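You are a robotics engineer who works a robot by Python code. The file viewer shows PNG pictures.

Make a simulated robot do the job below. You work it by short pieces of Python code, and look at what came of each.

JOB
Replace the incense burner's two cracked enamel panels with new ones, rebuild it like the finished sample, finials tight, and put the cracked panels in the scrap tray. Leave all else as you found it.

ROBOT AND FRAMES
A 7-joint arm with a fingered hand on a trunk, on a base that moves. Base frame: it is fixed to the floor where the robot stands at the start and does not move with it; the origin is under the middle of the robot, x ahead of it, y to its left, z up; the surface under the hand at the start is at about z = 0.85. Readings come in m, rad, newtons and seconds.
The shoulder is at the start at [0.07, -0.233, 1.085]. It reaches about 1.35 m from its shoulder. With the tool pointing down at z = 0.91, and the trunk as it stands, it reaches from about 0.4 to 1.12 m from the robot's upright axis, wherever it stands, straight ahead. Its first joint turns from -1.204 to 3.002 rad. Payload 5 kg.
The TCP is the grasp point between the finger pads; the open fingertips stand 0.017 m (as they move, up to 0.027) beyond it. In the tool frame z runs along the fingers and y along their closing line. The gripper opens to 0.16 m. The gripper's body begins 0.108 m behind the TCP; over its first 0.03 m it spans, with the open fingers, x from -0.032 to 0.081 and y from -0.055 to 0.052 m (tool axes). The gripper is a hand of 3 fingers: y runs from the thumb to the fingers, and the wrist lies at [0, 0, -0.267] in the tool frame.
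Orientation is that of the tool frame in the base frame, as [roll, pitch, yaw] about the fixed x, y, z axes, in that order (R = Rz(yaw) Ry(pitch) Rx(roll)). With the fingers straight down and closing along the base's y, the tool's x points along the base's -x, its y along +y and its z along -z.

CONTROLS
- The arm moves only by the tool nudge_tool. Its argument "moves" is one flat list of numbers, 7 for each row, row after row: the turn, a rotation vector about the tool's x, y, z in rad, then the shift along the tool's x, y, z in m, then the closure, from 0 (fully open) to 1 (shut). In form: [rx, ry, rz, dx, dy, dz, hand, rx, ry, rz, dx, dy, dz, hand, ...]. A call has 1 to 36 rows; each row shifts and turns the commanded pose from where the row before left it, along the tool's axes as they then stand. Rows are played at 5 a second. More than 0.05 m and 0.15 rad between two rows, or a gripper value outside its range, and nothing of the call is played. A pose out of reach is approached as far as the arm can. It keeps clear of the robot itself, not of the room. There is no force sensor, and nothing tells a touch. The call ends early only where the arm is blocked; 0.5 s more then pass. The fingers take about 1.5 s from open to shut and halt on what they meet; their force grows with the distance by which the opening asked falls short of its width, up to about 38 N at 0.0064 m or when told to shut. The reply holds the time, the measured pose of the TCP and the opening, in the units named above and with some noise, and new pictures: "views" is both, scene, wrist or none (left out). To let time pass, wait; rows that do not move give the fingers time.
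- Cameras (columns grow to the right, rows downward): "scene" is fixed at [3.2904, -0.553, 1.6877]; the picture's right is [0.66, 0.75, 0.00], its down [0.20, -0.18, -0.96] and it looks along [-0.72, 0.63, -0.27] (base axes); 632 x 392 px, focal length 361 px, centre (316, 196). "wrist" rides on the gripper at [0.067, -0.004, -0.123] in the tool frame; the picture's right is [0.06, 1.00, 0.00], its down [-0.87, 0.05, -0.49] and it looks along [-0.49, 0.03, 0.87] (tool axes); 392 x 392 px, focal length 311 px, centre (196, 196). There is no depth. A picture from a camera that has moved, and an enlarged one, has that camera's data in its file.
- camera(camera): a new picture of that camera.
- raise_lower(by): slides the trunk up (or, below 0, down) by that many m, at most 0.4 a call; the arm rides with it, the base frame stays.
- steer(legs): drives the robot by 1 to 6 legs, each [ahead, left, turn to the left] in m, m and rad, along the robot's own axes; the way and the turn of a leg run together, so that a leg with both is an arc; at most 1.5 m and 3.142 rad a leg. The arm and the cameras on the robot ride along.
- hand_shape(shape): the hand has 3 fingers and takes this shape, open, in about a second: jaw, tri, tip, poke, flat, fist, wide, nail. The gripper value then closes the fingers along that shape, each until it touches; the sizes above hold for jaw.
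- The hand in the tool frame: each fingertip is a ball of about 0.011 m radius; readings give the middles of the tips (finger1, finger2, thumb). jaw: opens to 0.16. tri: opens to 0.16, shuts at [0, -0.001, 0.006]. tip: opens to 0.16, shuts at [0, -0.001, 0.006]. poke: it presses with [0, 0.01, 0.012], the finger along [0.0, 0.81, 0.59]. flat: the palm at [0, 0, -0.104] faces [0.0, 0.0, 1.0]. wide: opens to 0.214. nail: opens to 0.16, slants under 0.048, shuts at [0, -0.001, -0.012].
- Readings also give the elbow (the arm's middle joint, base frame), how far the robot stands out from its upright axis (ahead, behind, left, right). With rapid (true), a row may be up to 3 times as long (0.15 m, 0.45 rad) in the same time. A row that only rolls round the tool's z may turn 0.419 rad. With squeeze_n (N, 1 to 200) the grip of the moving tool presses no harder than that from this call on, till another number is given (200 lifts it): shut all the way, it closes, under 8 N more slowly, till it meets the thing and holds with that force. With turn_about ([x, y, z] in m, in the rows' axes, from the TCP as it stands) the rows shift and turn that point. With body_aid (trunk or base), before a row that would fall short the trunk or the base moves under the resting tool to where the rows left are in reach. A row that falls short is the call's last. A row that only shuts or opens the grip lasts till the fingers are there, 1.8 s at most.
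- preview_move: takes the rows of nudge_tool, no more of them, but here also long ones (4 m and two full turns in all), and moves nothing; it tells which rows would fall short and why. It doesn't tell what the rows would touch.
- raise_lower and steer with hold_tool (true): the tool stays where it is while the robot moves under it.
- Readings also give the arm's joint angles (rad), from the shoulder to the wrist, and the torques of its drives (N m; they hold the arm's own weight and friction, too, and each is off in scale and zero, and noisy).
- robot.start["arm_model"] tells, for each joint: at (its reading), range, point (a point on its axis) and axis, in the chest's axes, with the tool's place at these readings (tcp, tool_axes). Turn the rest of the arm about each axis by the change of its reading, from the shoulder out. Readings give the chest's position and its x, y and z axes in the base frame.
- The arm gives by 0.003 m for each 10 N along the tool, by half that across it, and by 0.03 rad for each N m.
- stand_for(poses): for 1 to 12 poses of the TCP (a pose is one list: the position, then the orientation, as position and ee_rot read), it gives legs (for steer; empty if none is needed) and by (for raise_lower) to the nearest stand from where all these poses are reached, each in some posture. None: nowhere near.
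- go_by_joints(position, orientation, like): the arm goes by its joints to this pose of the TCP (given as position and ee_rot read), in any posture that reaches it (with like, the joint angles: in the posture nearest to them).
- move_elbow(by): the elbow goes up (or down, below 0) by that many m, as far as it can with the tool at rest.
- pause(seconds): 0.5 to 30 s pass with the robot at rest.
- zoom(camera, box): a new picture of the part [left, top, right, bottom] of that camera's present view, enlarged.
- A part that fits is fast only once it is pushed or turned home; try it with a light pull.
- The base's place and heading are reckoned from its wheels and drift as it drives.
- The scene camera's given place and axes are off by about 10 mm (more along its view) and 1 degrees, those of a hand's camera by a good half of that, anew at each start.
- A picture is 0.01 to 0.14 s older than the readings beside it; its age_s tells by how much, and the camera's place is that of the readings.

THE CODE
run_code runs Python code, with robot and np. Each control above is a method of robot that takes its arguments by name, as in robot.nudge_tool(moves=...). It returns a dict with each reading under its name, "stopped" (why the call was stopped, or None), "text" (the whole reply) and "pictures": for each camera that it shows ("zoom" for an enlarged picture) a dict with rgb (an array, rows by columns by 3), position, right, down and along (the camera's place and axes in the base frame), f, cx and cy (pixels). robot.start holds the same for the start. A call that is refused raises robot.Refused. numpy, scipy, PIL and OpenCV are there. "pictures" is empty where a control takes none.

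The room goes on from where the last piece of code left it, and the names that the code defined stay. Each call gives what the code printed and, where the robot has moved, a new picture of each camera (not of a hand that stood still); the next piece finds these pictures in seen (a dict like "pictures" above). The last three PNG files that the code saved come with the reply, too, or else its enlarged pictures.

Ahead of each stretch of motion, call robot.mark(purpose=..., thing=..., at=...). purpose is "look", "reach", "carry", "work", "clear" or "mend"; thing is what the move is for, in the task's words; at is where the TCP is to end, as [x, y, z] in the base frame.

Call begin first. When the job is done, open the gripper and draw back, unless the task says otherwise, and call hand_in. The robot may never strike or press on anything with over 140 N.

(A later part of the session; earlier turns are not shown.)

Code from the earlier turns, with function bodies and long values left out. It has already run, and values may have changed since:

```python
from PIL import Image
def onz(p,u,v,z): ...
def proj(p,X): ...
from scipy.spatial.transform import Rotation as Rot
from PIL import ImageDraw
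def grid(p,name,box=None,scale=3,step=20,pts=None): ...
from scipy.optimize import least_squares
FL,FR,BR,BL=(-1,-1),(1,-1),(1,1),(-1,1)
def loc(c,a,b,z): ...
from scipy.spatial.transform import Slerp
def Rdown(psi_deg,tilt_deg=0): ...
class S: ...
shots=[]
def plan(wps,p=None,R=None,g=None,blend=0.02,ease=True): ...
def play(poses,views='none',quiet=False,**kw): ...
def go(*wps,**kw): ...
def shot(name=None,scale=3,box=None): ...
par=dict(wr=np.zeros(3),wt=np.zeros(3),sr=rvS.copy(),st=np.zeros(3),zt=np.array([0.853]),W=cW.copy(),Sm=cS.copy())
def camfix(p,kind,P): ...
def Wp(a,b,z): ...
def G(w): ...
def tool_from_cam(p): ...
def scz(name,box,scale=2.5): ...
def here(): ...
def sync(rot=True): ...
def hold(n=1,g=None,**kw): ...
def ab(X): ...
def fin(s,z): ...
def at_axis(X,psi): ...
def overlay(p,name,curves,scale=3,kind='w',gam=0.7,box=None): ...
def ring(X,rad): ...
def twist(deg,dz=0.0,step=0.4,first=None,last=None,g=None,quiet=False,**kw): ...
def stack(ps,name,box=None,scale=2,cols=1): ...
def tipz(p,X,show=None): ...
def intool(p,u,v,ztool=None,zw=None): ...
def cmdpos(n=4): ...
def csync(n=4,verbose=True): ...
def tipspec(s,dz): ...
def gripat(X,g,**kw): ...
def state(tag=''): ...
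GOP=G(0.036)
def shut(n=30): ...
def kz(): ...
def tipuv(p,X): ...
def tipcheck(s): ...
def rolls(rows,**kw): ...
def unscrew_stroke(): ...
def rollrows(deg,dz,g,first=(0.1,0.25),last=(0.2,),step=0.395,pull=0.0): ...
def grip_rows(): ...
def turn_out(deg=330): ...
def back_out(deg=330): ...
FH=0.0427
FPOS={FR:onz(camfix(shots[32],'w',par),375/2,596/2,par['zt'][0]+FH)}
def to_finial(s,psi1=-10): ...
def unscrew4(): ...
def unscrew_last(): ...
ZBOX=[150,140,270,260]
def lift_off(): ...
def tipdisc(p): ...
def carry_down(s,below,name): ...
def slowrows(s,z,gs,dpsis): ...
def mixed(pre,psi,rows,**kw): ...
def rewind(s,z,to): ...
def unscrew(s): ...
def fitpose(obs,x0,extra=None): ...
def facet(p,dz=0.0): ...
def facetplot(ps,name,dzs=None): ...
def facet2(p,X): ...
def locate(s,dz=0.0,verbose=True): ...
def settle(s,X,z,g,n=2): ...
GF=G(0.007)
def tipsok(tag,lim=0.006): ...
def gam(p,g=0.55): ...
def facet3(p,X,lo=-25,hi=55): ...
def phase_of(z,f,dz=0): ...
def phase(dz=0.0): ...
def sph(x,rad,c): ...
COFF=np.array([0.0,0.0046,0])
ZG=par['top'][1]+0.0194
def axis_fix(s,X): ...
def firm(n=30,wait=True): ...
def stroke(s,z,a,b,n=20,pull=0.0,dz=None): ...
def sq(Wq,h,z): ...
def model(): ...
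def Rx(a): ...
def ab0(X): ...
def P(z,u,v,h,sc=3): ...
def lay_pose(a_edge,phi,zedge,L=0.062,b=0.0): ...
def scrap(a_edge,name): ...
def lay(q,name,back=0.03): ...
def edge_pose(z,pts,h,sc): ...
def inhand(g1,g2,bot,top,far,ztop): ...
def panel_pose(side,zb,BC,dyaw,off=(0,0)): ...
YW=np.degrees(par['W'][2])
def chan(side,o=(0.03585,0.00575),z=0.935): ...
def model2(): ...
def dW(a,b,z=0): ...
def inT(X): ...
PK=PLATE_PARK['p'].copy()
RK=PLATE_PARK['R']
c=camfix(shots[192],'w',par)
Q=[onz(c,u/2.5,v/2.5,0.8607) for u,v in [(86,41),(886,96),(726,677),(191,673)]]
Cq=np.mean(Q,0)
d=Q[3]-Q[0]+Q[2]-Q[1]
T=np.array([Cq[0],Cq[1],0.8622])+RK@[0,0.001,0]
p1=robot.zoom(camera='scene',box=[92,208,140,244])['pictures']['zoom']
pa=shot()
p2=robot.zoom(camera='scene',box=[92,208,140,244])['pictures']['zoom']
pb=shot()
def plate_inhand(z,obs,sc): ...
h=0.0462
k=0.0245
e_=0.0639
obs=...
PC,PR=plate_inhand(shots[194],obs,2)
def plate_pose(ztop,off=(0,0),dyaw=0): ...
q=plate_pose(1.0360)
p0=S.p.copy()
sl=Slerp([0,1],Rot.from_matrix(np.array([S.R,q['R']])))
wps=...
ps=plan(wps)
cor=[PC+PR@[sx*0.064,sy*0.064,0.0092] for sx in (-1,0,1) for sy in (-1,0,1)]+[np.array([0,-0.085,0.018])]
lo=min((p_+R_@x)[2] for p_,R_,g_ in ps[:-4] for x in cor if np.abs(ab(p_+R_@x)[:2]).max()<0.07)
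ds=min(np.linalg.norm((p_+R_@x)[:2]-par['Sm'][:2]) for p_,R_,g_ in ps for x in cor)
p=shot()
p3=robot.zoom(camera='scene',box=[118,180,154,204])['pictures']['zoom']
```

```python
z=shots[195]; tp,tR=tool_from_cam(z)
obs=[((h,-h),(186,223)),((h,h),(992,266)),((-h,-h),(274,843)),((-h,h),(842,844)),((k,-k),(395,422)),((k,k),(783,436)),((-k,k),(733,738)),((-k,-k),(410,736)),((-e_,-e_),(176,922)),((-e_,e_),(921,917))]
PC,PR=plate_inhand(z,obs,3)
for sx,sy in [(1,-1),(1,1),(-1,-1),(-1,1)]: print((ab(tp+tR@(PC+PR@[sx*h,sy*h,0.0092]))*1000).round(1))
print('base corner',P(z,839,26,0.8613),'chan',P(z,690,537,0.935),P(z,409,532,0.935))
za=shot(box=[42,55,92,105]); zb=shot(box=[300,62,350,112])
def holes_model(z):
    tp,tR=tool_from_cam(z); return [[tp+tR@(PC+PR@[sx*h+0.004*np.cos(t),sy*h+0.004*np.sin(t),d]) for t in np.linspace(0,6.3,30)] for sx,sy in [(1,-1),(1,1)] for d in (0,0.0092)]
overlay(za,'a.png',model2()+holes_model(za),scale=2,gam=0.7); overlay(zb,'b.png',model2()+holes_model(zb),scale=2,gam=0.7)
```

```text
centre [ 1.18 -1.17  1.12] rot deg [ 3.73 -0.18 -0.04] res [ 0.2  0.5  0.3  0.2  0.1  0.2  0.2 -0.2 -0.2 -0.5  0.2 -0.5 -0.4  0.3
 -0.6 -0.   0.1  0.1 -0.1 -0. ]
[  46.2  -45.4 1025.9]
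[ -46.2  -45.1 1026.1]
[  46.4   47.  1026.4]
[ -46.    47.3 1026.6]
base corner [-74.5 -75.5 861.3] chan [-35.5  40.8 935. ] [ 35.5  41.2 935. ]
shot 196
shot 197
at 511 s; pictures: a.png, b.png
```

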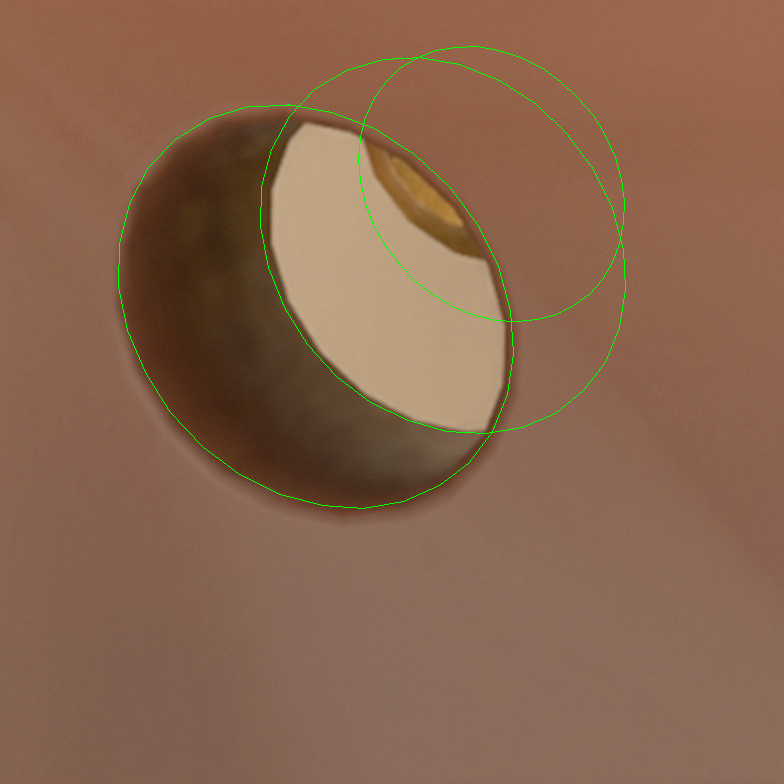

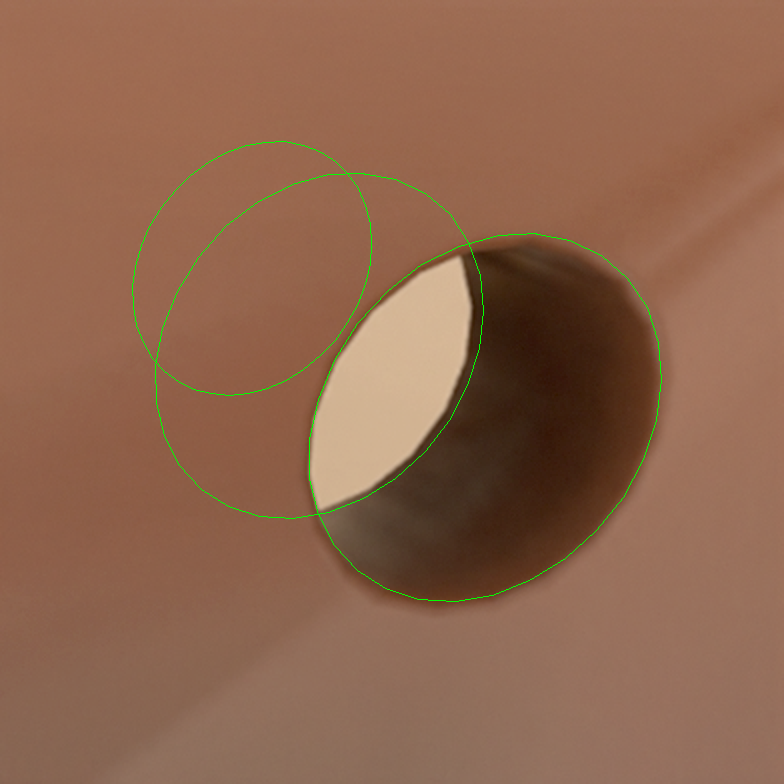

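```python
robot.mark(purpose='work',thing='top plate (onto its studs)',at=list(S.p+[0,0,-0.028]))
p0=S.p.copy(); c=dW(-0.0001,-0.0013)
go(dict(p=p0+c+[0,0,-0.0015],v=0.0015,b=0.0003),dict(p=p0+c+[0,0,-0.0085],v=0.002),quiet=True); tipsok('in')
z=shot(); overlay(z,'a.png',model2()+holes_model(z),scale=3,gam=0.7)
p3=robot.zoom(camera='scene',box=[118,180,154,204])['pictures']['zoom']; grid(p3,'b.png',scale=2.0)
```

```text
in t 512.3 psi 144.39 act-cmd [-1.7  0.6 -0.5] z 1.0282 w 0.1216 q [2.426, 0.117, -2.215, 1.635, -1.084, 0.843, -1.103] tq [62.43, 7.32, 10.64, -10.67, -0.28, 0.21, 0.27]
   tips [ 0.0712  0.071  -0.0742] [0.0063 0.0063 0.0054]
shot 198
at 512 s; pictures: scene, wrist, a.png, b.png
```

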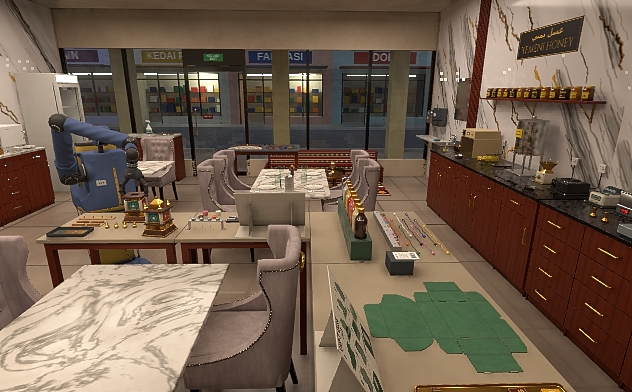

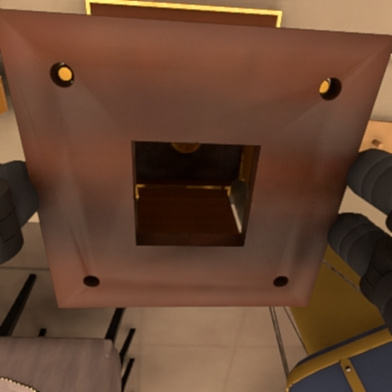

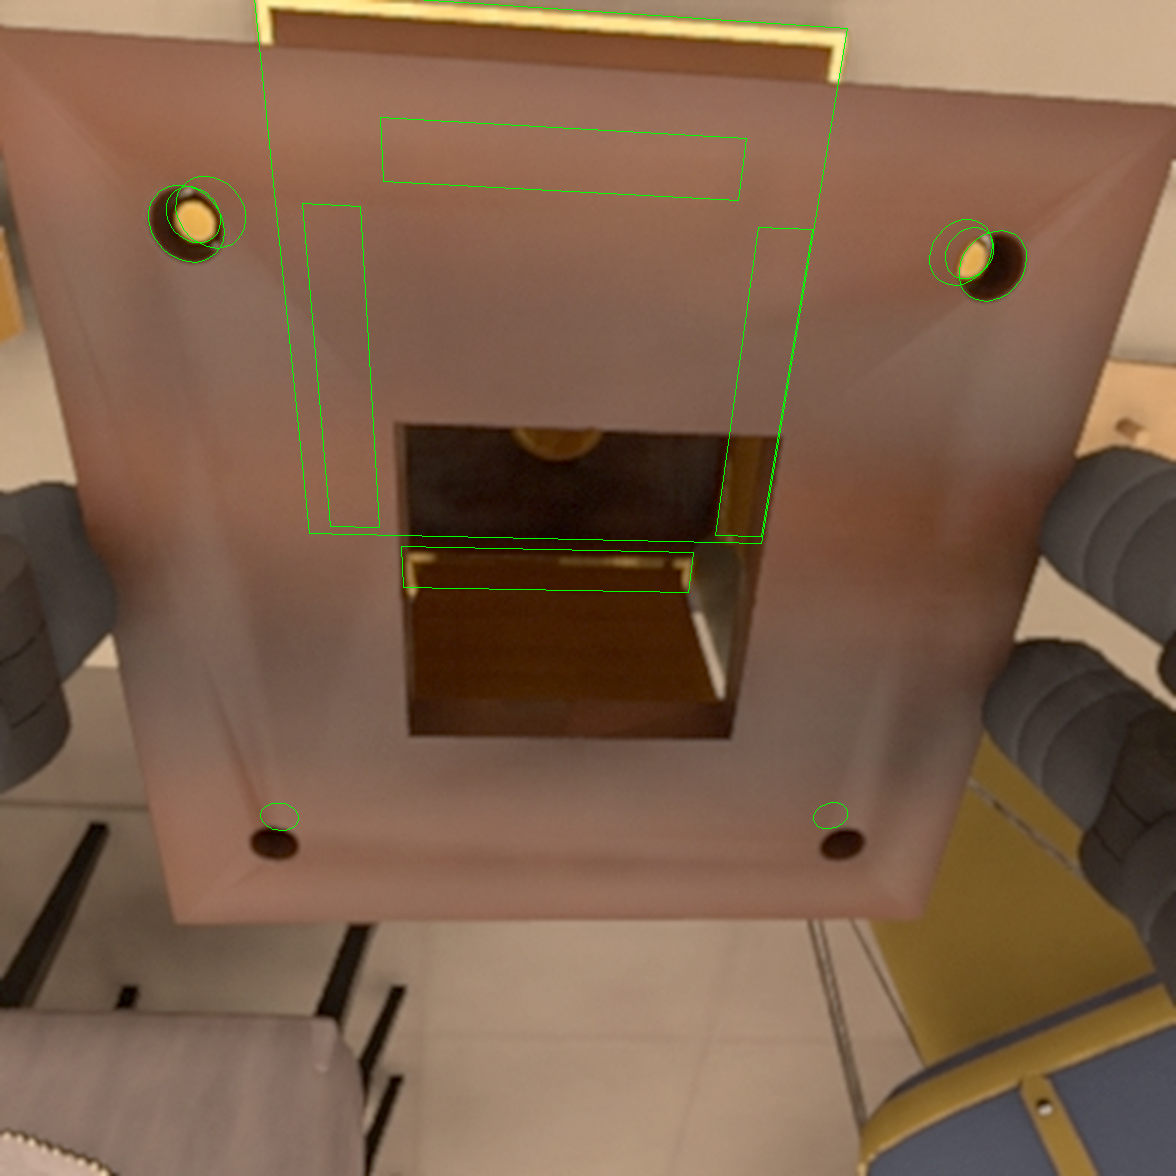

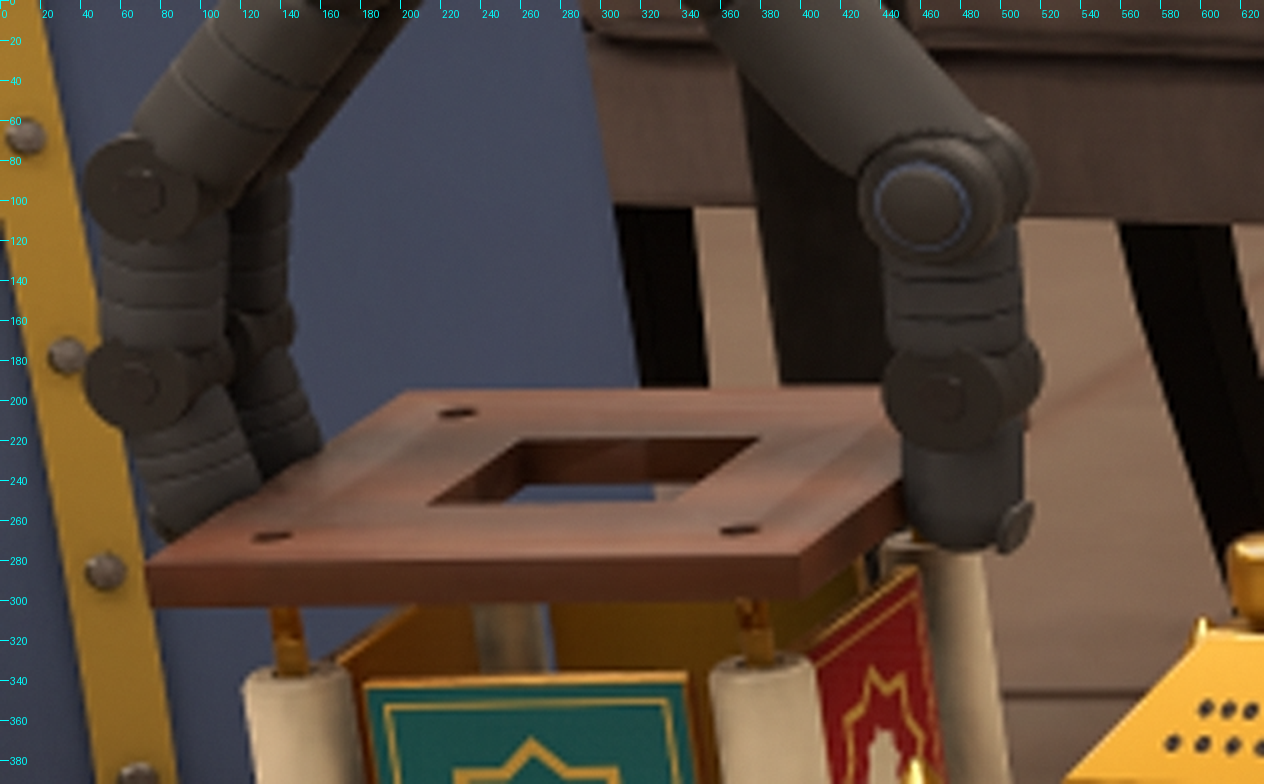

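```python
go(dict(p=S.p+[0,0,-0.016],v=0.005),dict(p=S.p+[0,0,-0.0203],v=0.002),quiet=True); tipsok('down')
pa=shot()
robot.mark(purpose='clear',thing='top plate',at=list(S.p+[0,0,0.05]))
play([(S.p,S.R,G(0.130)),(S.p,S.R,G(0.146))],quiet=True)
pb=shot(); stack([pa,pb],'a.png',scale=2,cols=2)
p3=robot.zoom(camera='scene',box=[118,180,154,204])['pictures']['zoom']; grid(p3,'b.png',scale=2.0)
```

```text
down t 513.9 psi 144.39 act-cmd [-1.   0.8  1.5] z 1.0099 w 0.1216 q [2.402, 0.124, -2.211, 1.653, -1.072, 0.808, -1.084] tq [60.3, 6.1, 10.75, -9.45, -0.19, 0.41, 0.16]
   tips [ 0.0712  0.071  -0.0742] [0.0063 0.0063 0.0054]
shot 199
shot 200
at 516 s; pictures: scene, wrist, a.png, b.png
```

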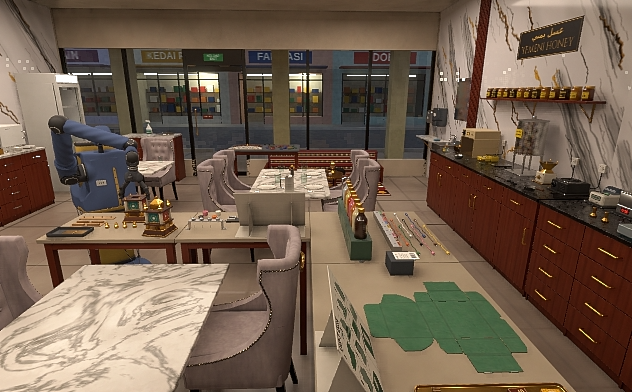

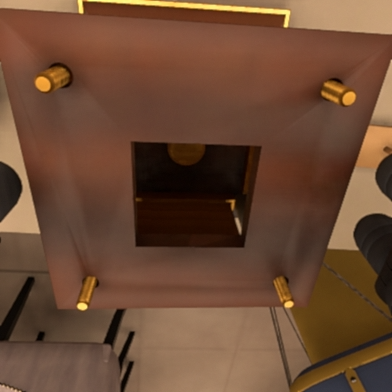

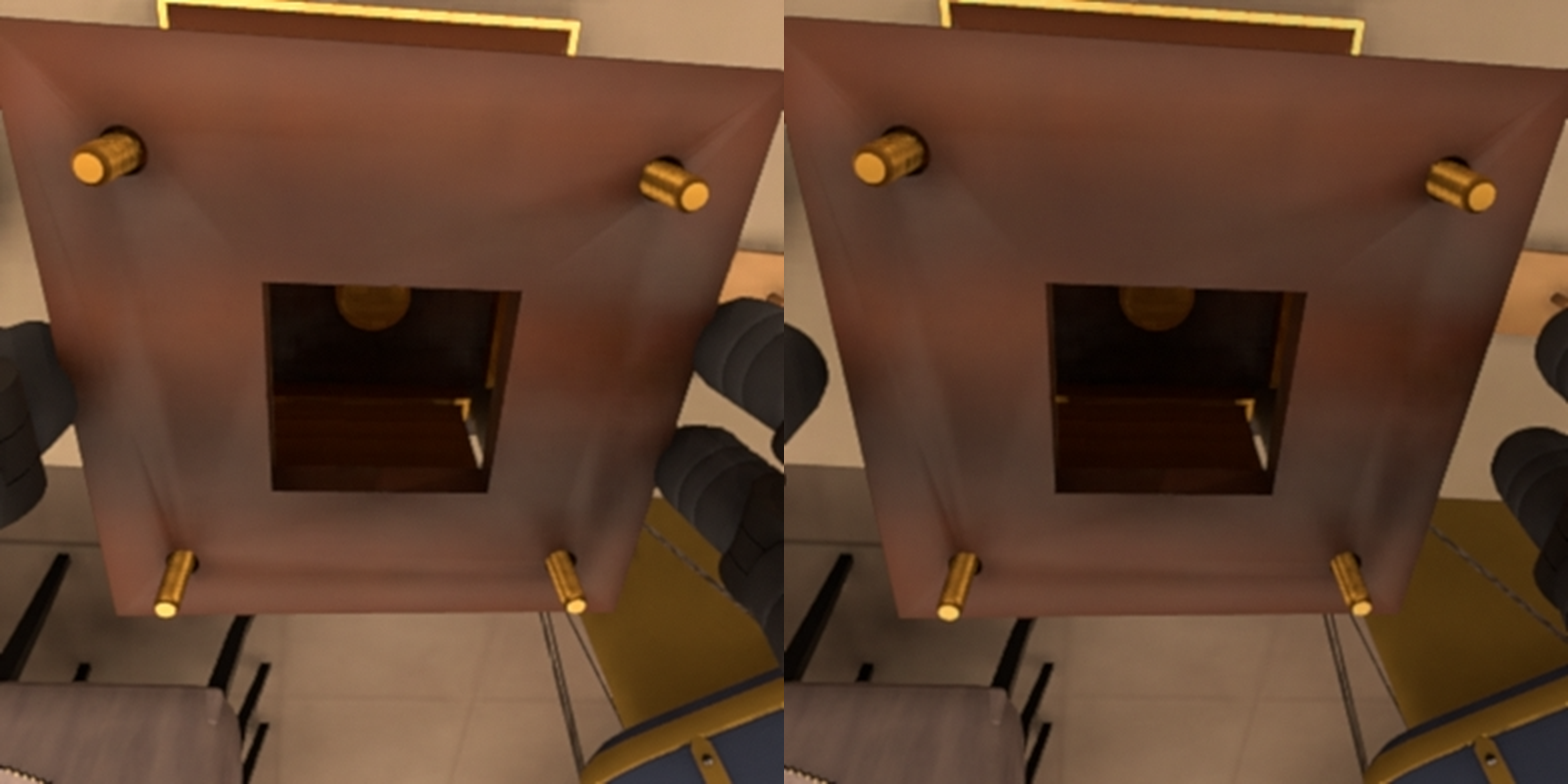

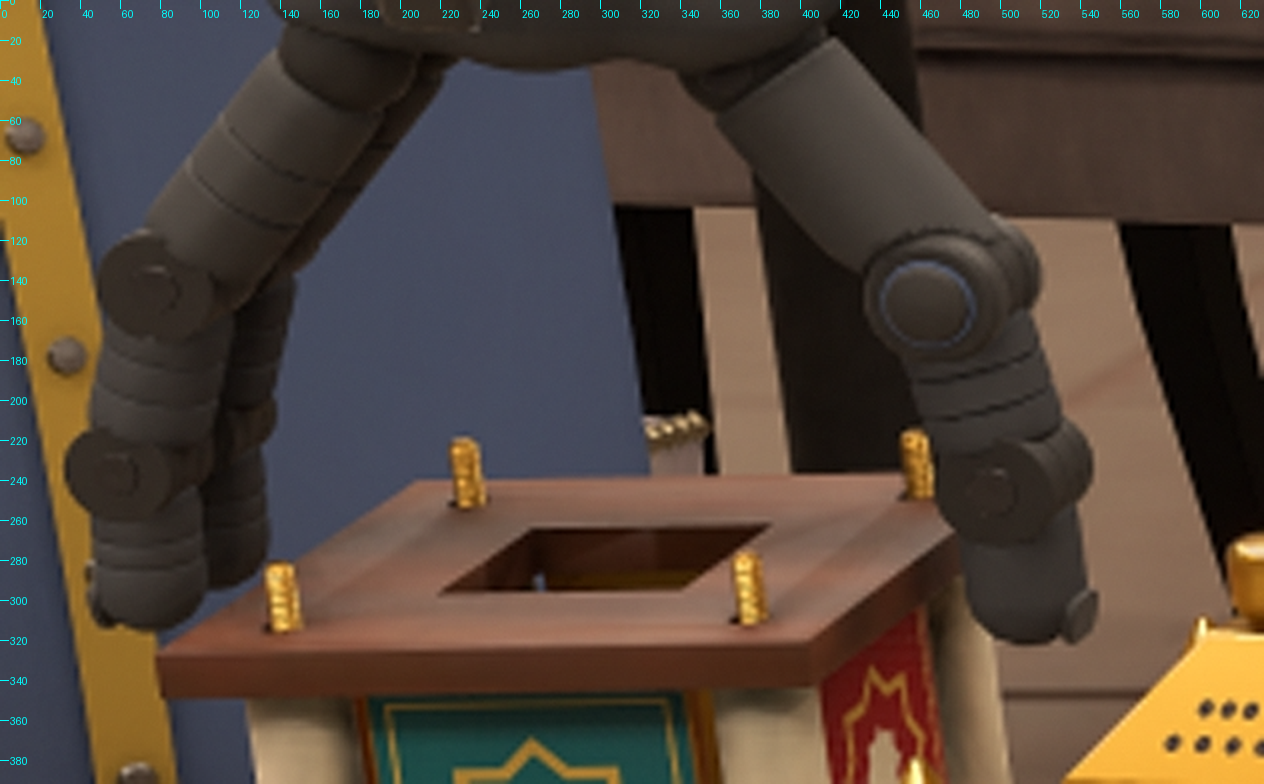

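```python
xs=fitpose([(shots[200],'w','stud',c,uv,2,1) for c,uv in zip([FR,FL,BR,BL],[(90,166),(698,197),(165,611),(577,607)])],par['W'].copy())
print((xs[:3]-par['W'])*1000)
par['W']=0.6*par['W']+0.4*np.array(xs[:3]); YW=np.degrees(par['W'][2])
ZT=par['zt'][0]+0.0180
csync(2)
def to_table(s,top):
    p0=S.p+S.R@COFF; psi0=S.psi; X=FPOS[s]; f=lambda t:psi0+(234-psi0)*t
    wps=[dict(p=[S.p[0],S.p[1],top-0.02],v=0.022,b=0.008),dict(**at_axis([*(p0+(X-p0)*0.08)[:2],top],f(0.08)),v=0.03,w=0.3,b=0.015),dict(**at_axis([*(p0+(X-p0)*0.5)[:2],top],f(0.45)),g=GOP,v=0.035,w=0.3,b=0.03),dict(**at_axis([X[0],X[1],top-0.04],f(0.82)),v=0.035,w=0.3,b=0.04),dict(**at_axis([X[0],X[1],0.925],234),v=0.035,w=0.3)]
    return plan(wps)
robot.mark(purpose='reach',thing='first finial',at=[FPOS[BL][0],FPOS[BL][1],ZT])
ps=to_table(BL,1.075)
pts=[(0.03,0.08,0.025),(-0.03,0.08,0.025),(0,-0.08,0.025),(0,0,0.025)]
print(len(ps),min((p_+R_@np.array(x))[2] for p_,R_,g_ in ps[3:] for x in pts if np.abs(ab(p_+R_@np.array(x))[:2]).max()<0.07))
play(ps,rapid=True); S.psi=234; csync(3); tipsok('over finial')
p=shot('a.png',scale=2.5)
```

```text
[0.7435 0.0387] yaw 54.22 [] res [-1.6 -0.2  1.9 -0.  -0.6  1.1  0.7  1.5]
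[-0.28935263 -0.1892987  -2.94495659]
csync [ 0.5 -0.1 -0.6] [ 0.01 -0.01 -0.02] actual-cmd [-2.2  0.3 -0.3]
13 1.0256850576031067
t 518.6 stopped None pos [ 0.7962 -0.1555  0.9241] err mm [-1.2  0.2 -0.9] roterr [ 0.2   0.18 -0.03] psi -126.0 w 0.0383 q [2.334, 0.393, -2.356, 1.733, -1.025, 0.614, -2.854]
csync [-0.   0.1  0.5] [0.   0.   0.01] actual-cmd [-1.5 -0.9 -0.3]
over finial t 518.6 psi 234 act-cmd [-1.5 -0.9 -0.3] z 0.9252 w 0.0383 q [2.334, 0.393, -2.356, 1.733, -1.025, 0.614, -2.854] tq [66.32, -6.44, 12.96, -8.68, -0.1, 0.11, 0.24]
   tips [ 0.0266  0.027  -0.0313] [0.0061 0.0065 0.0052]
shot 201
at 519 s; pictures: scene, wrist, a.png
```

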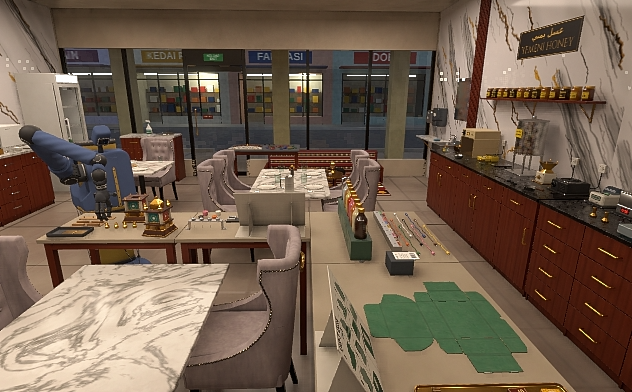

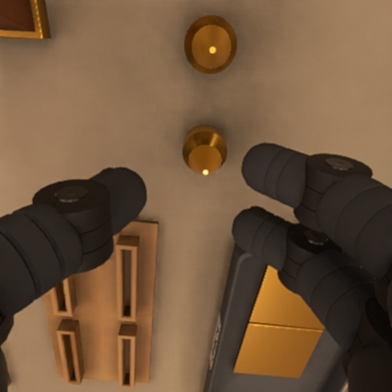

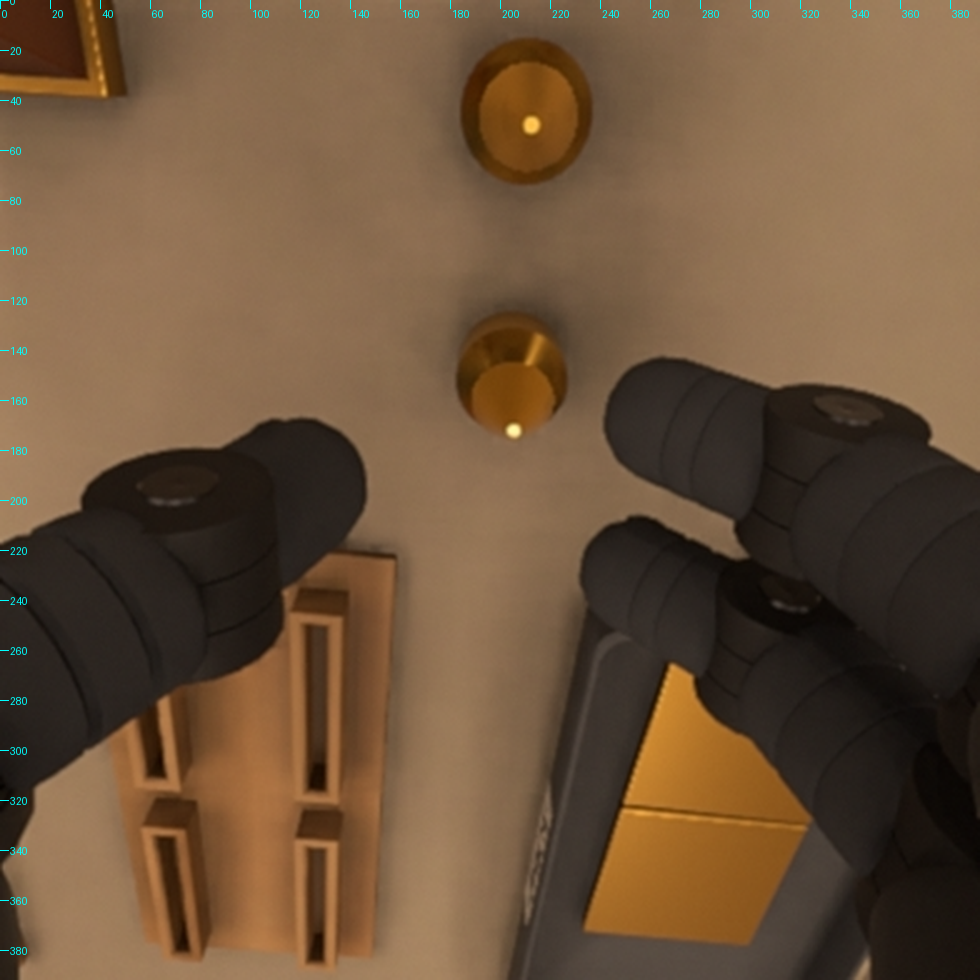

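```python
import cv2
def disc(p,box=None):
    a=p['rgb'].astype(float); g=cv2.GaussianBlur(a[...,0]+a[...,1],(0,0),2); resp=cv2.GaussianBlur(g,(0,0),6)-cv2.GaussianBlur(g,(0,0),12)
    if box: m=np.ones_like(resp,bool); m[box[1]:box[3],box[0]:box[2]]=False; resp[m]=-1e9
    v,u=np.unravel_index(resp.argmax(),resp.shape); w=g[v-16:v+17,u-16:u+17]; m=w>(w[13:20,13:20].mean()+np.median(w[[0,-1]]))/2
    n,lab=cv2.connectedComponents(m.astype(np.uint8)); m=lab==lab[16,16]; yy,xx=np.nonzero(m)
    return u-16+xx.mean()+.5,v-16+yy.mean()+.5,m.sum()
def pick(s,name):
    z=shot(box=[160,120,250,210]); u,v,n=disc(z,[150,170,250,280]); t=intool(z,u,v,zw=par['zt'][0]+FH); print('tip',u,v,n,(t*1000).round(1)); assert np.linalg.norm(t[:2]-COFF[:2])<0.005
    T=S.p+S.R@np.array([t[0],t[1]-COFF[1],0])*0.8; T[2]=ZT
    go(dict(p=T+[0,0,0.028],v=0.018,b=0.008),dict(p=T+[0,0,0.006],v=0.012),dict(p=T,v=0.005,g=G(0.032)),quiet=True)
    za=shot(box=ZBOX); u,v,n=tipdisc(za); t=intool(za,u,v,zw=par['zt'][0]+FH); print('tip',u,v,n,(t*1000).round(1)); zb=t[2]+FH
    hold(1,g=GF,squeeze_n=16,quiet=True); ok=tipsok('grip',0.004); assert ok
    zg=shot(box=ZBOX); zb=(zb+here()[0][2]-par['zt'][0])/2
    robot.mark(purpose='carry',thing=name,at=list(fin(s,ZG+0.004)))
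    go(dict(p=S.p+[0,0,0.012],v=0.005),quiet=True); tipsok('lift',0.004)
    zc=shot(box=ZBOX); print(tipdisc(zg),tipdisc(zc),'bottom below TCP',zb)
    return za,zg,zc,zb
za,zg,zc,zb=pick(BL,'first finial')
stack([za,zg,zc],'a.png',scale=1.4,cols=3)
```

```text
shot 202
tip 198.62 228.01384615384615 325 [-0.2  4.5 30.9]
shot 203
tip 189.24418604651163 333.74418604651163 344 [ -1.5   4.2 -23.9]
grip t 521.4 psi 234 act-cmd [0.5 0.4 0.7] z 0.8703 w 0.0198 q [2.265, 0.401, -2.361, 1.754, -0.99, 0.536, -2.827] tq [68.42, -6.09, 13.09, -8.11, -0.15, 0.26, 0.17]
   tips [ 0.018   0.0192 -0.0182] [0.0043 0.0053 0.0029]
shot 204
lift t 522.5 psi 234 act-cmd [-0.1  0.4  0.4] z 0.882 w 0.0175 q [2.278, 0.4, -2.358, 1.749, -0.998, 0.552, -2.833] tq [67.7, -6.71, 13.05, -8.65, -0.21, 0.27, 0.22]
   tips [ 0.0173  0.0191 -0.018 ] [0.0052 0.0064 0.004 ]
shot 205
(np.float64(198.3986301369863), np.float64(332.15205479452055), np.int64(365)) (np.float64(195.8469387755102), np.float64(332.18513119533526), np.int64(343)) bottom below TCP 0.01878300605507266
at 523 s; pictures: scene, wrist, a.png
```

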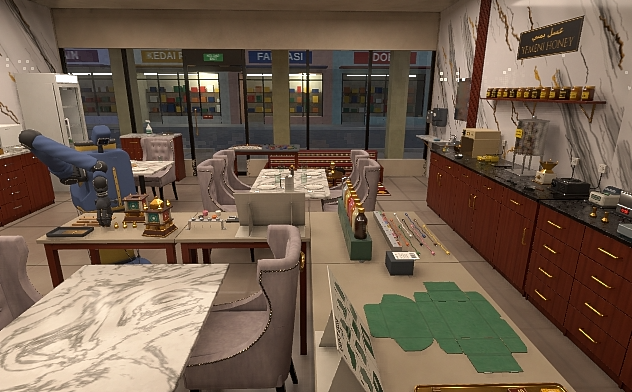

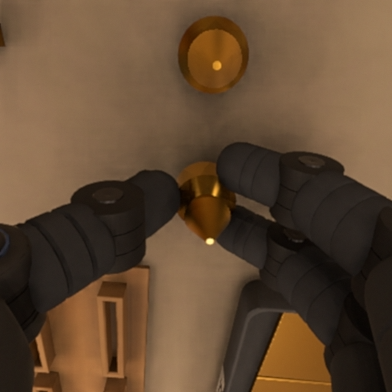

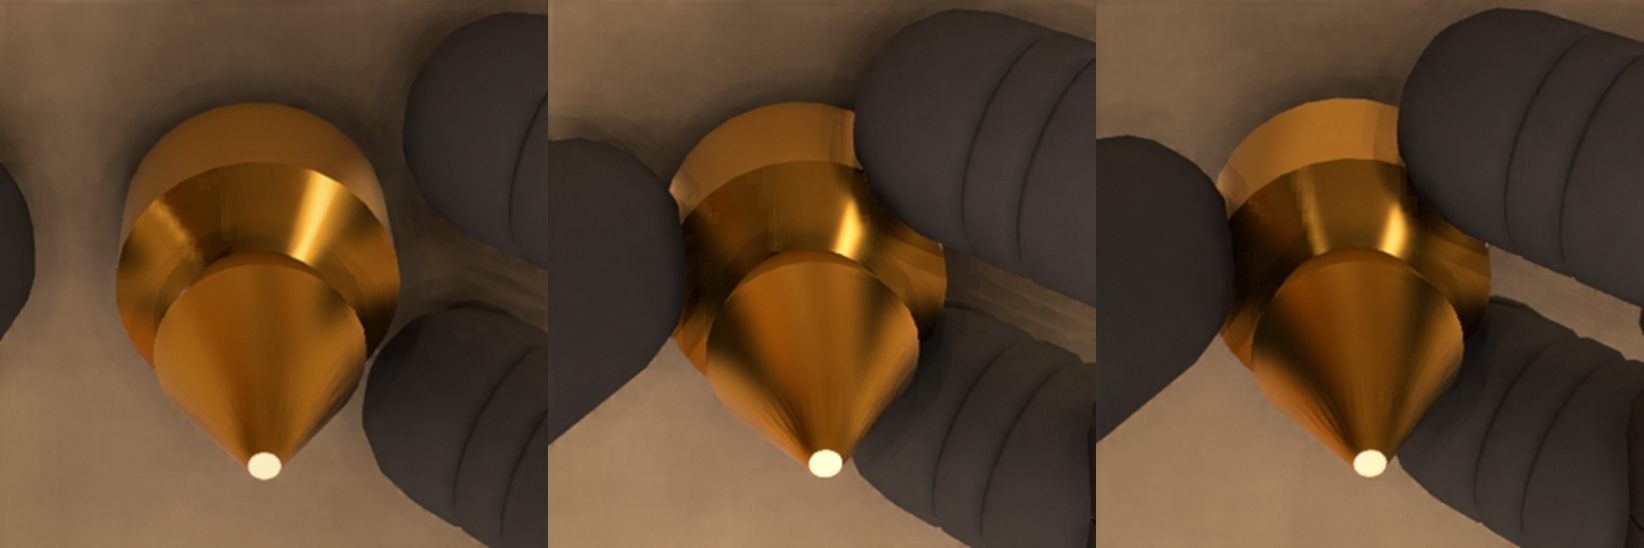

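```python
def finhand(z,zb,ur=(108,215),name=None):
    a=cv2.GaussianBlur(z['rgb'].astype(np.float32),(0,0),1.0); sat=(a[...,0]-a[...,2])/(a[...,0]+8)
    pts=[]
    for u in range(ur[0],ur[1],3):
        col=sat[40:150,u]; d=col[2:]-col[:-2]; i=d.argmax()
        if d[i]>0.06 and 1<i<len(d)-2:
            w=np.clip(d[i-2:i+3],0,None); pts.append((u+.5,41+(w*np.arange(i-2,i+3)).sum()/w.sum()+.5))
    Q=np.array([intool(z,u,v,ztool=zb)[:2] for u,v in pts])
    o=least_squares(lambda c:np.linalg.norm(Q-c,axis=1)-0.0132,[0,0.004],loss='soft_l1',f_scale=0.0001,x_scale=0.001)
    u,v,n=tipdisc(z); t=intool(z,u,v,ztool=zb-FH)
    ax=np.array([o.x[0]-t[0],o.x[1]-t[1],FH]); ax/=np.linalg.norm(ax)
    print('bottom',(o.x*1000).round(2),'rms',(np.median(abs(o.fun))*1000).round(3),len(pts),'tip',(t[:2]*1000).round(2),'tilt deg',np.degrees(ax[:2]).round(1))
    return np.array([o.x[0],o.x[1],zb]),ax
finhand(za,zb,(108,260)); finhand(za,zb); finhand(zg,zb); FB,FA=finhand(zc,zb)
```

```text
bottom [-2.75  4.43] rms 0.061 51 tip [-1.51  4.19] tilt deg [-1.7  0.3]
bottom [-2.8   4.33] rms 0.029 36 tip [-1.51  4.19] tilt deg [-1.7  0.2]
bottom [-2.72  3.83] rms 0.044 36 tip [-1.23  5.15] tilt deg [-2.  -1.8]
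bottom [-2.21  3.73] rms 0.02 36 tip [-1.24  4.87] tilt deg [-1.3 -1.5]
at 523 s; pictures: none, as the robot has not moved
```

```python
BIAS=np.array([0.00127,-0.00015,0]); FB=FB+BIAS
def joint(z,studs,plate,sc):
    c=camfix(z,'w',par)
    def f(x):
        cc=dict(c); cc['position']=c['position']+[0,0,x[6]]; r=[]
        for s,uv in studs: r+=list(proj(cc,loc(x[:3],s[0]*0.0462,s[1]*0.0462,1.0215))[0]-np.array(uv)/sc)
        for (a,b),uv in plate: r+=list(proj(cc,loc(x[3:6],a,b,1.0072))[0]-np.array(uv)/sc)
        return np.array(r)
    o=least_squares(f,[*par['W'],*par['W'],0],x_scale=0.001); print(o.fun.round(1),'dz',o.x[6]); return o.x
x=joint(shots[200],list(zip([FR,FL,BR,BL],[(90,166),(698,197),(165,611),(577,607)])),[((k,-k),(262,283)),((-k,-k),(523,292)),((-k,k),(489,494)),((k,k),(272,493)),((e_,e_),(116,617)),((-e_,e_),(613,613))],2)
POFF=x[3:6]-x[:3]; print('plate - studs',POFF*1000,(x[:3]-par['W'])*1000)
def to_stud(s,FB,psi=250):
    csync(2); R=Rdown(psi); Tq=fin(s,1.0255)-R@FB; p0=S.p.copy(); top=1.10
    wps=[dict(p=p0+[0,0,0.035],v=0.02,b=0.01),dict(p=[*(p0+(Tq-p0)*0.12)[:2],top],v=0.038,b=0.045),dict(p=[Tq[0],Tq[1],top],R=R,v=0.034,b=0.018),dict(p=Tq+[0,0,0.014],v=0.02),dict(p=Tq,v=0.007)]
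    ps=plan(wps); lo=min((p_+R_@np.array([x,y,0.02]))[2] for p_,R_,g_ in ps if np.linalg.norm((p_-Tq)[:2])>0.004 for x in(-.03,.03) for y in (-.03,.03) if np.abs(ab(p_+R_@np.array([x,y,0.02]))[:2]).max()<0.07)
    print('lowest',lo); assert lo>1.058
    play(ps); S.psi=psi; tipsok('above stud')
def model3():
    Wq=par['W']+POFF; c=[sq(Wq,0.0639,1.0072),sq(Wq,0.0245,1.0072),sq(par['W'],0.0749,0.8613)]
    for s in (FL,FR,BR,BL): c+=[ring(fin(s,1.0215),0.002)]
    return c
to_stud(BL,FB)
p=shot(); overlay(p,'a.png',model3(),scale=3,gam=0.7); zc=shot(box=ZBOX); FB2,FA=finhand(zc,zb)
p3=robot.zoom(camera='scene',box=[127,186,149,200])['pictures']['zoom']; grid(p3,'b.png',scale=2.0)
```

```text
[-0.6  0.1  0.6  0.  -0.1  0.   0.2  0.5  0.5  0.1 -0.4  0.3 -0.8  0.1
 -0.  -0.3  0.7 -0.5 -0.1 -0.5] dz 0.0007356898045425897
plate - studs [-0.56148007 -0.28216501  0.10395305] [-0.3246554  -0.01977313 -1.62889677]
csync [ 0.   0.1 -0.4] [0.   0.   0.01] actual-cmd [-0.1  0.4  0.8]
lowest 1.0789445931793027
t 526.6 stopped None pos [0.6744 0.0313 1.0446] err mm [-1.9  0.9  0.3] roterr [-0.12  0.01 -0.21] psi -110.2 w 0.0174 q [2.477, 0.232, -2.117, 1.834, -1.051, 0.766, -2.8]
above stud t 526.6 psi 250 act-cmd [-0.8  0.7  1.3] z 1.0456 w 0.0174 q [2.477, 0.232, -2.117, 1.834, -1.051, 0.766, -2.8] tq [57.62, 3.91, 11.61, -10.4, -0.11, 0.14, 0.27]
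   tips [ 0.0173  0.0191 -0.018 ] [0.0052 0.0064 0.004 ]
shot 206
shot 207
bottom [-2.33  3.48] rms 0.025 36 tip [-1.43  4.9 ] tilt deg [-1.2 -1.9]
at 527 s; pictures: scene, wrist, a.png, b.png
```

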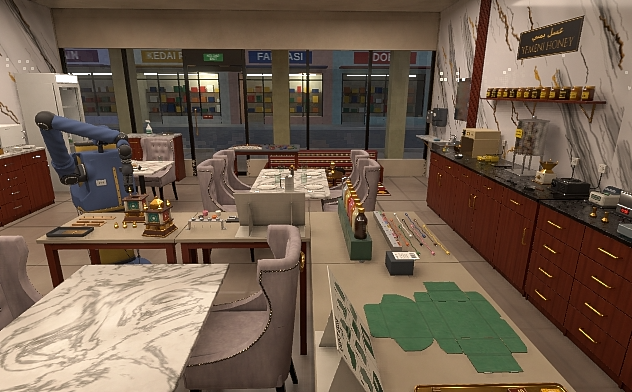

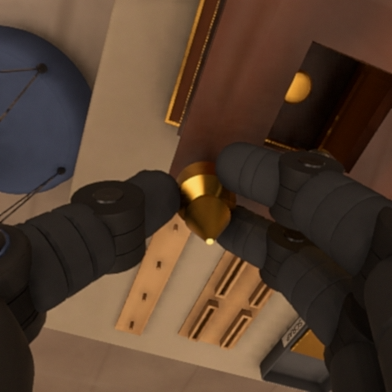

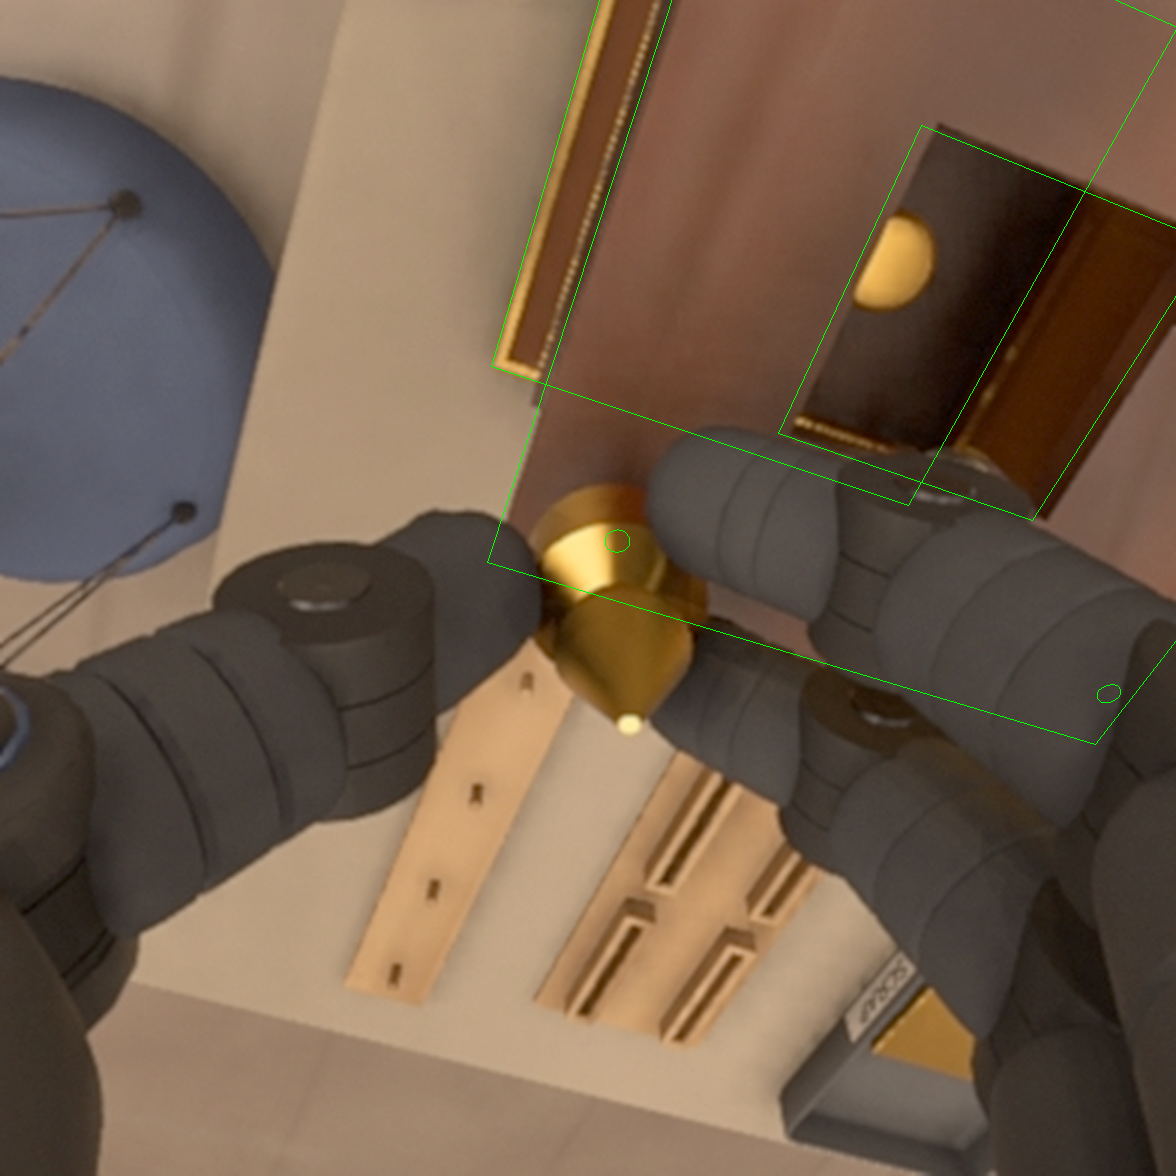

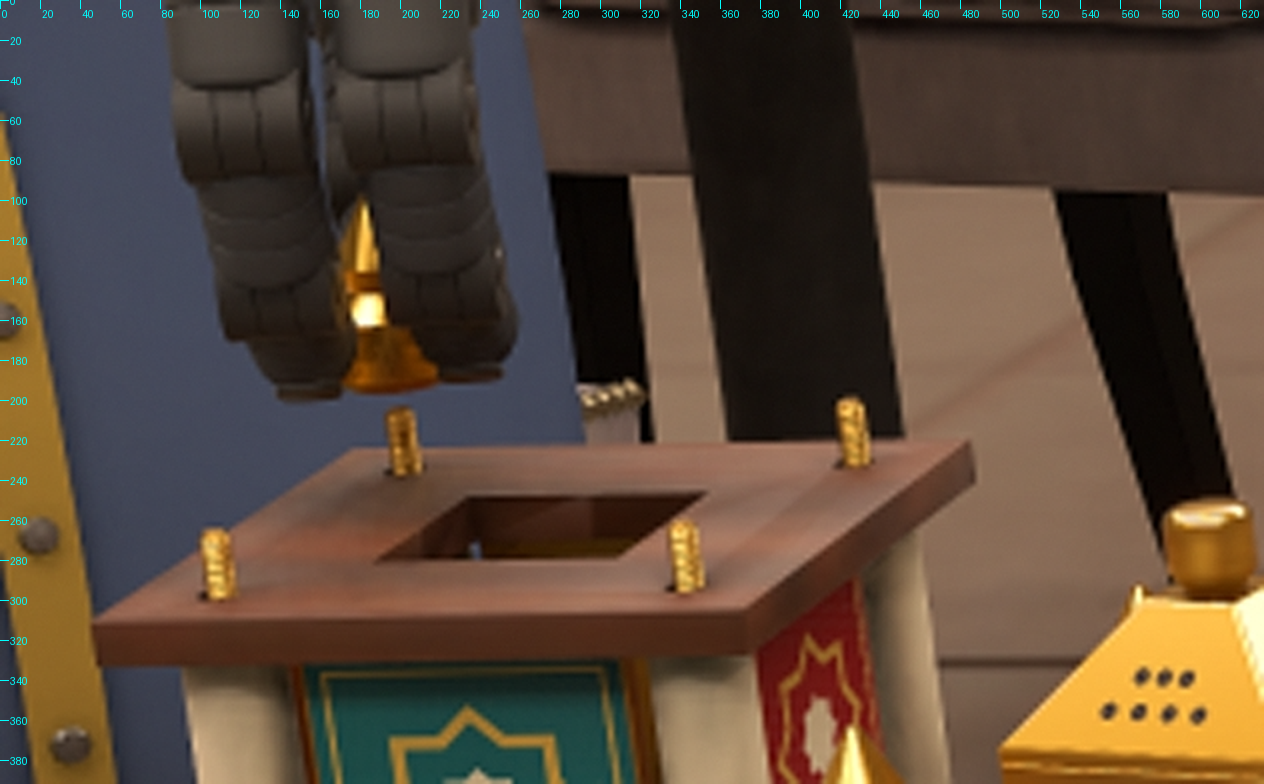

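```python
from scipy.ndimage import map_coordinates, gaussian_filter
def fit_plate(z,name=None,x0=None,verbose=True):
    """plate pose in this picture's own frame, from the visible top edges of the plate and its hole"""
    c=camfix(z,'w',par); rgb=z['rgb'].astype(float); g=np.log(gaussian_filter(rgb,(0.7,0.7,0))+12)
    red=(rgb[...,0]-rgb[...,2])/(rgb[...,0]+8); H,Wd=red.shape
    x=np.array(par['W']+POFF if x0 is None else x0)
    segs=[]
    for hh,inw in ((0.0639,-1),(0.0245,1)):
        for n in [(1,0),(0,1),(-1,0),(0,-1)]:
            n=np.array(n,float); t=np.array([-n[1],n[0]])
            for s in np.linspace(-0.92,0.92,24 if hh>0.05 else 14): segs.append((n*hh+t*s*hh,n*inw,t))
    for it,rng in enumerate((7,3.5,2.5)):
        M=[]
        for q,n,t in segs:   # n points onto the plate's top face
            X=loc(x,*q,1.0072)
            if (X-c['position'])@c['along']<0.03: continue
            uv=proj(c,X)[0]; tv=proj(c,loc(x,*(q+t*0.001),1.0072))[0]-uv; tv/=np.linalg.norm(tv); nv=np.array([-tv[1],tv[0]])
            if nv@(proj(c,loc(x,*(q+n*0.001),1.0072))[0]-uv)<0: nv=-nv
            if not(10<uv[0]<Wd-10 and 10<uv[1]<H-10): continue
            out=loc(x,*(q-n*0.01),0)-loc(x,*q,0)
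            if out[:2]@(c['position']-X)[:2]>0.00004: continue      # a side wall would show
            d=np.arange(-rng-4,rng+4.01,0.5); Pq=uv+d[:,None]*nv
            rr=map_coordinates(red,[Pq[:,1]-.5,Pq[:,0]-.5],order=1)
            if rr.min()<0.13 and np.abs(np.diff(rr)).max()>0.03: continue
            prof=np.stack([map_coordinates(g[...,k],[Pq[:,1]-.5,Pq[:,0]-.5],order=1) for k in range(3)],1)
            gr=np.linalg.norm(prof[2:]-prof[:-2],axis=1); dd=d[1:-1]; ok=abs(dd)<=rng
            if gr[ok].max()<0.12: continue
            cand=[i for i in range(1,len(gr)-1) if ok[i] and gr[i]>=gr[i-1] and gr[i]>=gr[i+1] and gr[i]>0.12]
            if not cand: continue
            i=cand[-1]; sub=0.5*(gr[i-1]-gr[i+1])/(gr[i-1]-2*gr[i]+gr[i+1]-1e-9)*0.5
            M.append((q,uv+(dd[i]+sub)*nv,nv))
        f=lambda y:np.array([(proj(c,loc(y,*q,1.0072))[0]-m)@nv for q,m,nv in M]+[(y[2]-par['W'][2])/0.002])
        o=least_squares(f,x,loss='cauchy',f_scale=0.4,x_scale=0.001); x=o.x
    if verbose: print('plate fit - model mm',((x-par['W']-POFF)*1000).round(2),'n',len(M),'inliers',(abs(o.fun)<0.7).sum(),'med',np.median(abs(o.fun)).round(2))
    if name:
        im=Image.fromarray(z['rgb']).resize((Wd*3,H*3),Image.LANCZOS).point(lambda v:int(255*(v/255)**0.7)); d=ImageDraw.Draw(im)
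        for cv in (sq(x,0.0639,1.0072),sq(x,0.0245,1.0072)): d.line([tuple(q) for q in proj(c,np.array(cv))*3],fill=(0,255,0))
        for (q,m,nv),r in zip(M,o.fun): d.ellipse([m[0]*3-2,m[1]*3-2,m[0]*3+2,m[1]*3+2],outline=(0,255,255) if abs(r)<0.7 else (255,0,0))
        im.save(name)
    return x
def aim(s,FB,z,name='a.png'):
    x=fit_plate(z,name)-POFF; tp,tR=tool_from_cam(z); e=loc(x,s[0]*0.0462,s[1]*0.0462,1.0215)-(tp+tR@FB); print('stud - finial bottom mm',(e*1000).round(2),'along scene right',(e[:2]@[0.225,0.974]*1000).round(2)); return e
e=aim(BL,FB2+BIAS,shots[206])
```

```text
plate fit - model mm [ 2.01 -0.64 -0.15] n 23 inliers 15 med 0.37
stud - finial bottom mm [ 2.97 -1.3  -5.27] along scene right -0.6
at 527 s; pictures: a.png
```

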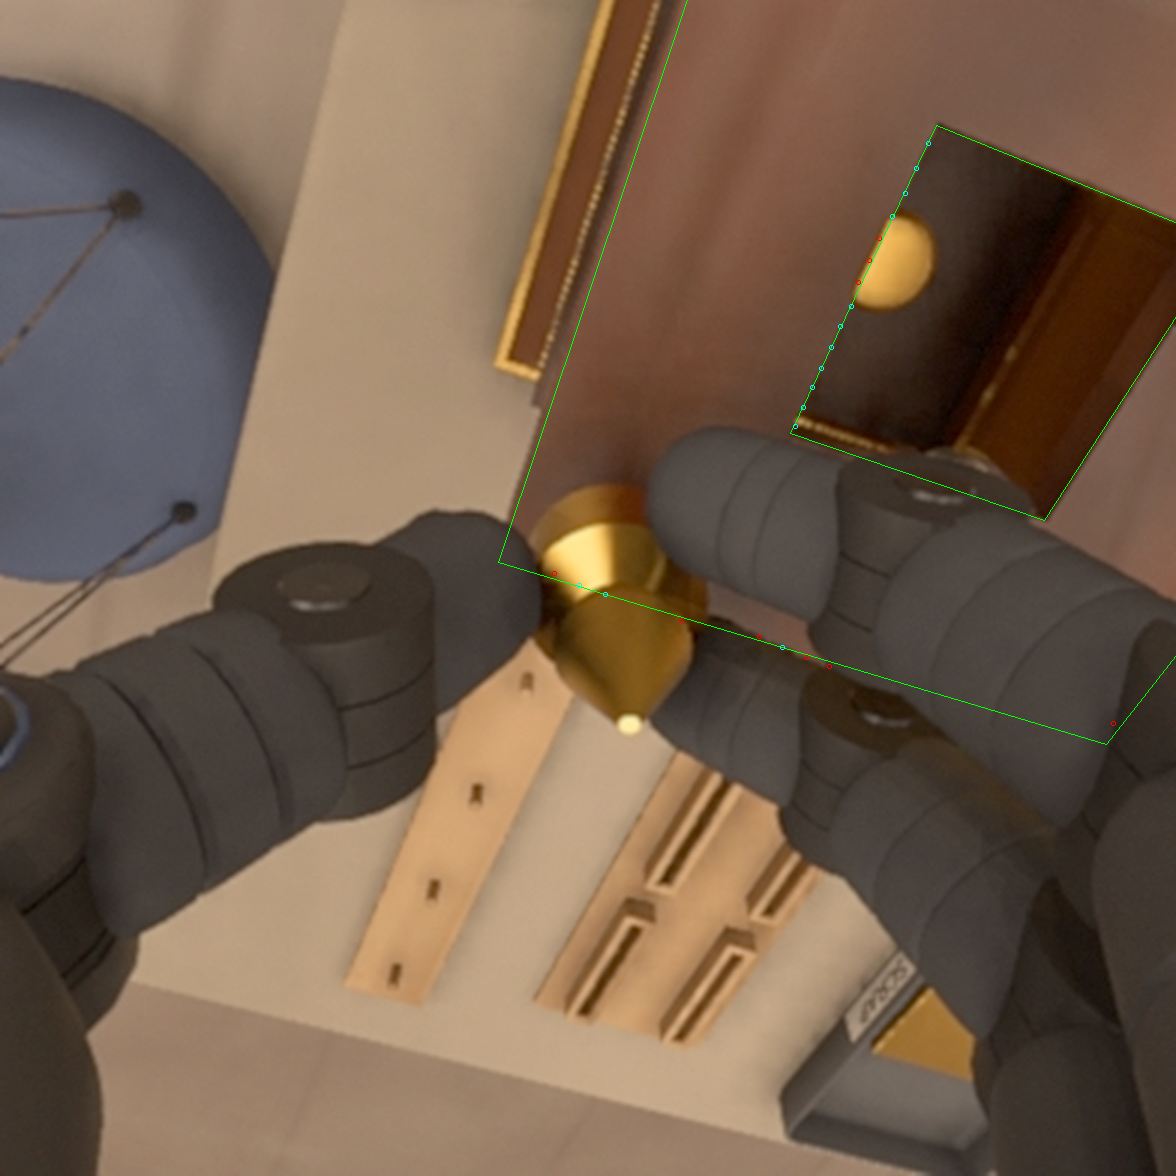

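```python
z1=shot(box=[150,90,240,180]); z2=shot(box=[250,25,380,155])
overlay(z1,'a.png',model3(),scale=2.5,gam=0.6); overlay(z2,'b.png',model3(),scale=2.5,gam=0.6)
```

```text
shot 208
shot 209
at 527 s; pictures: a.png, b.png
```

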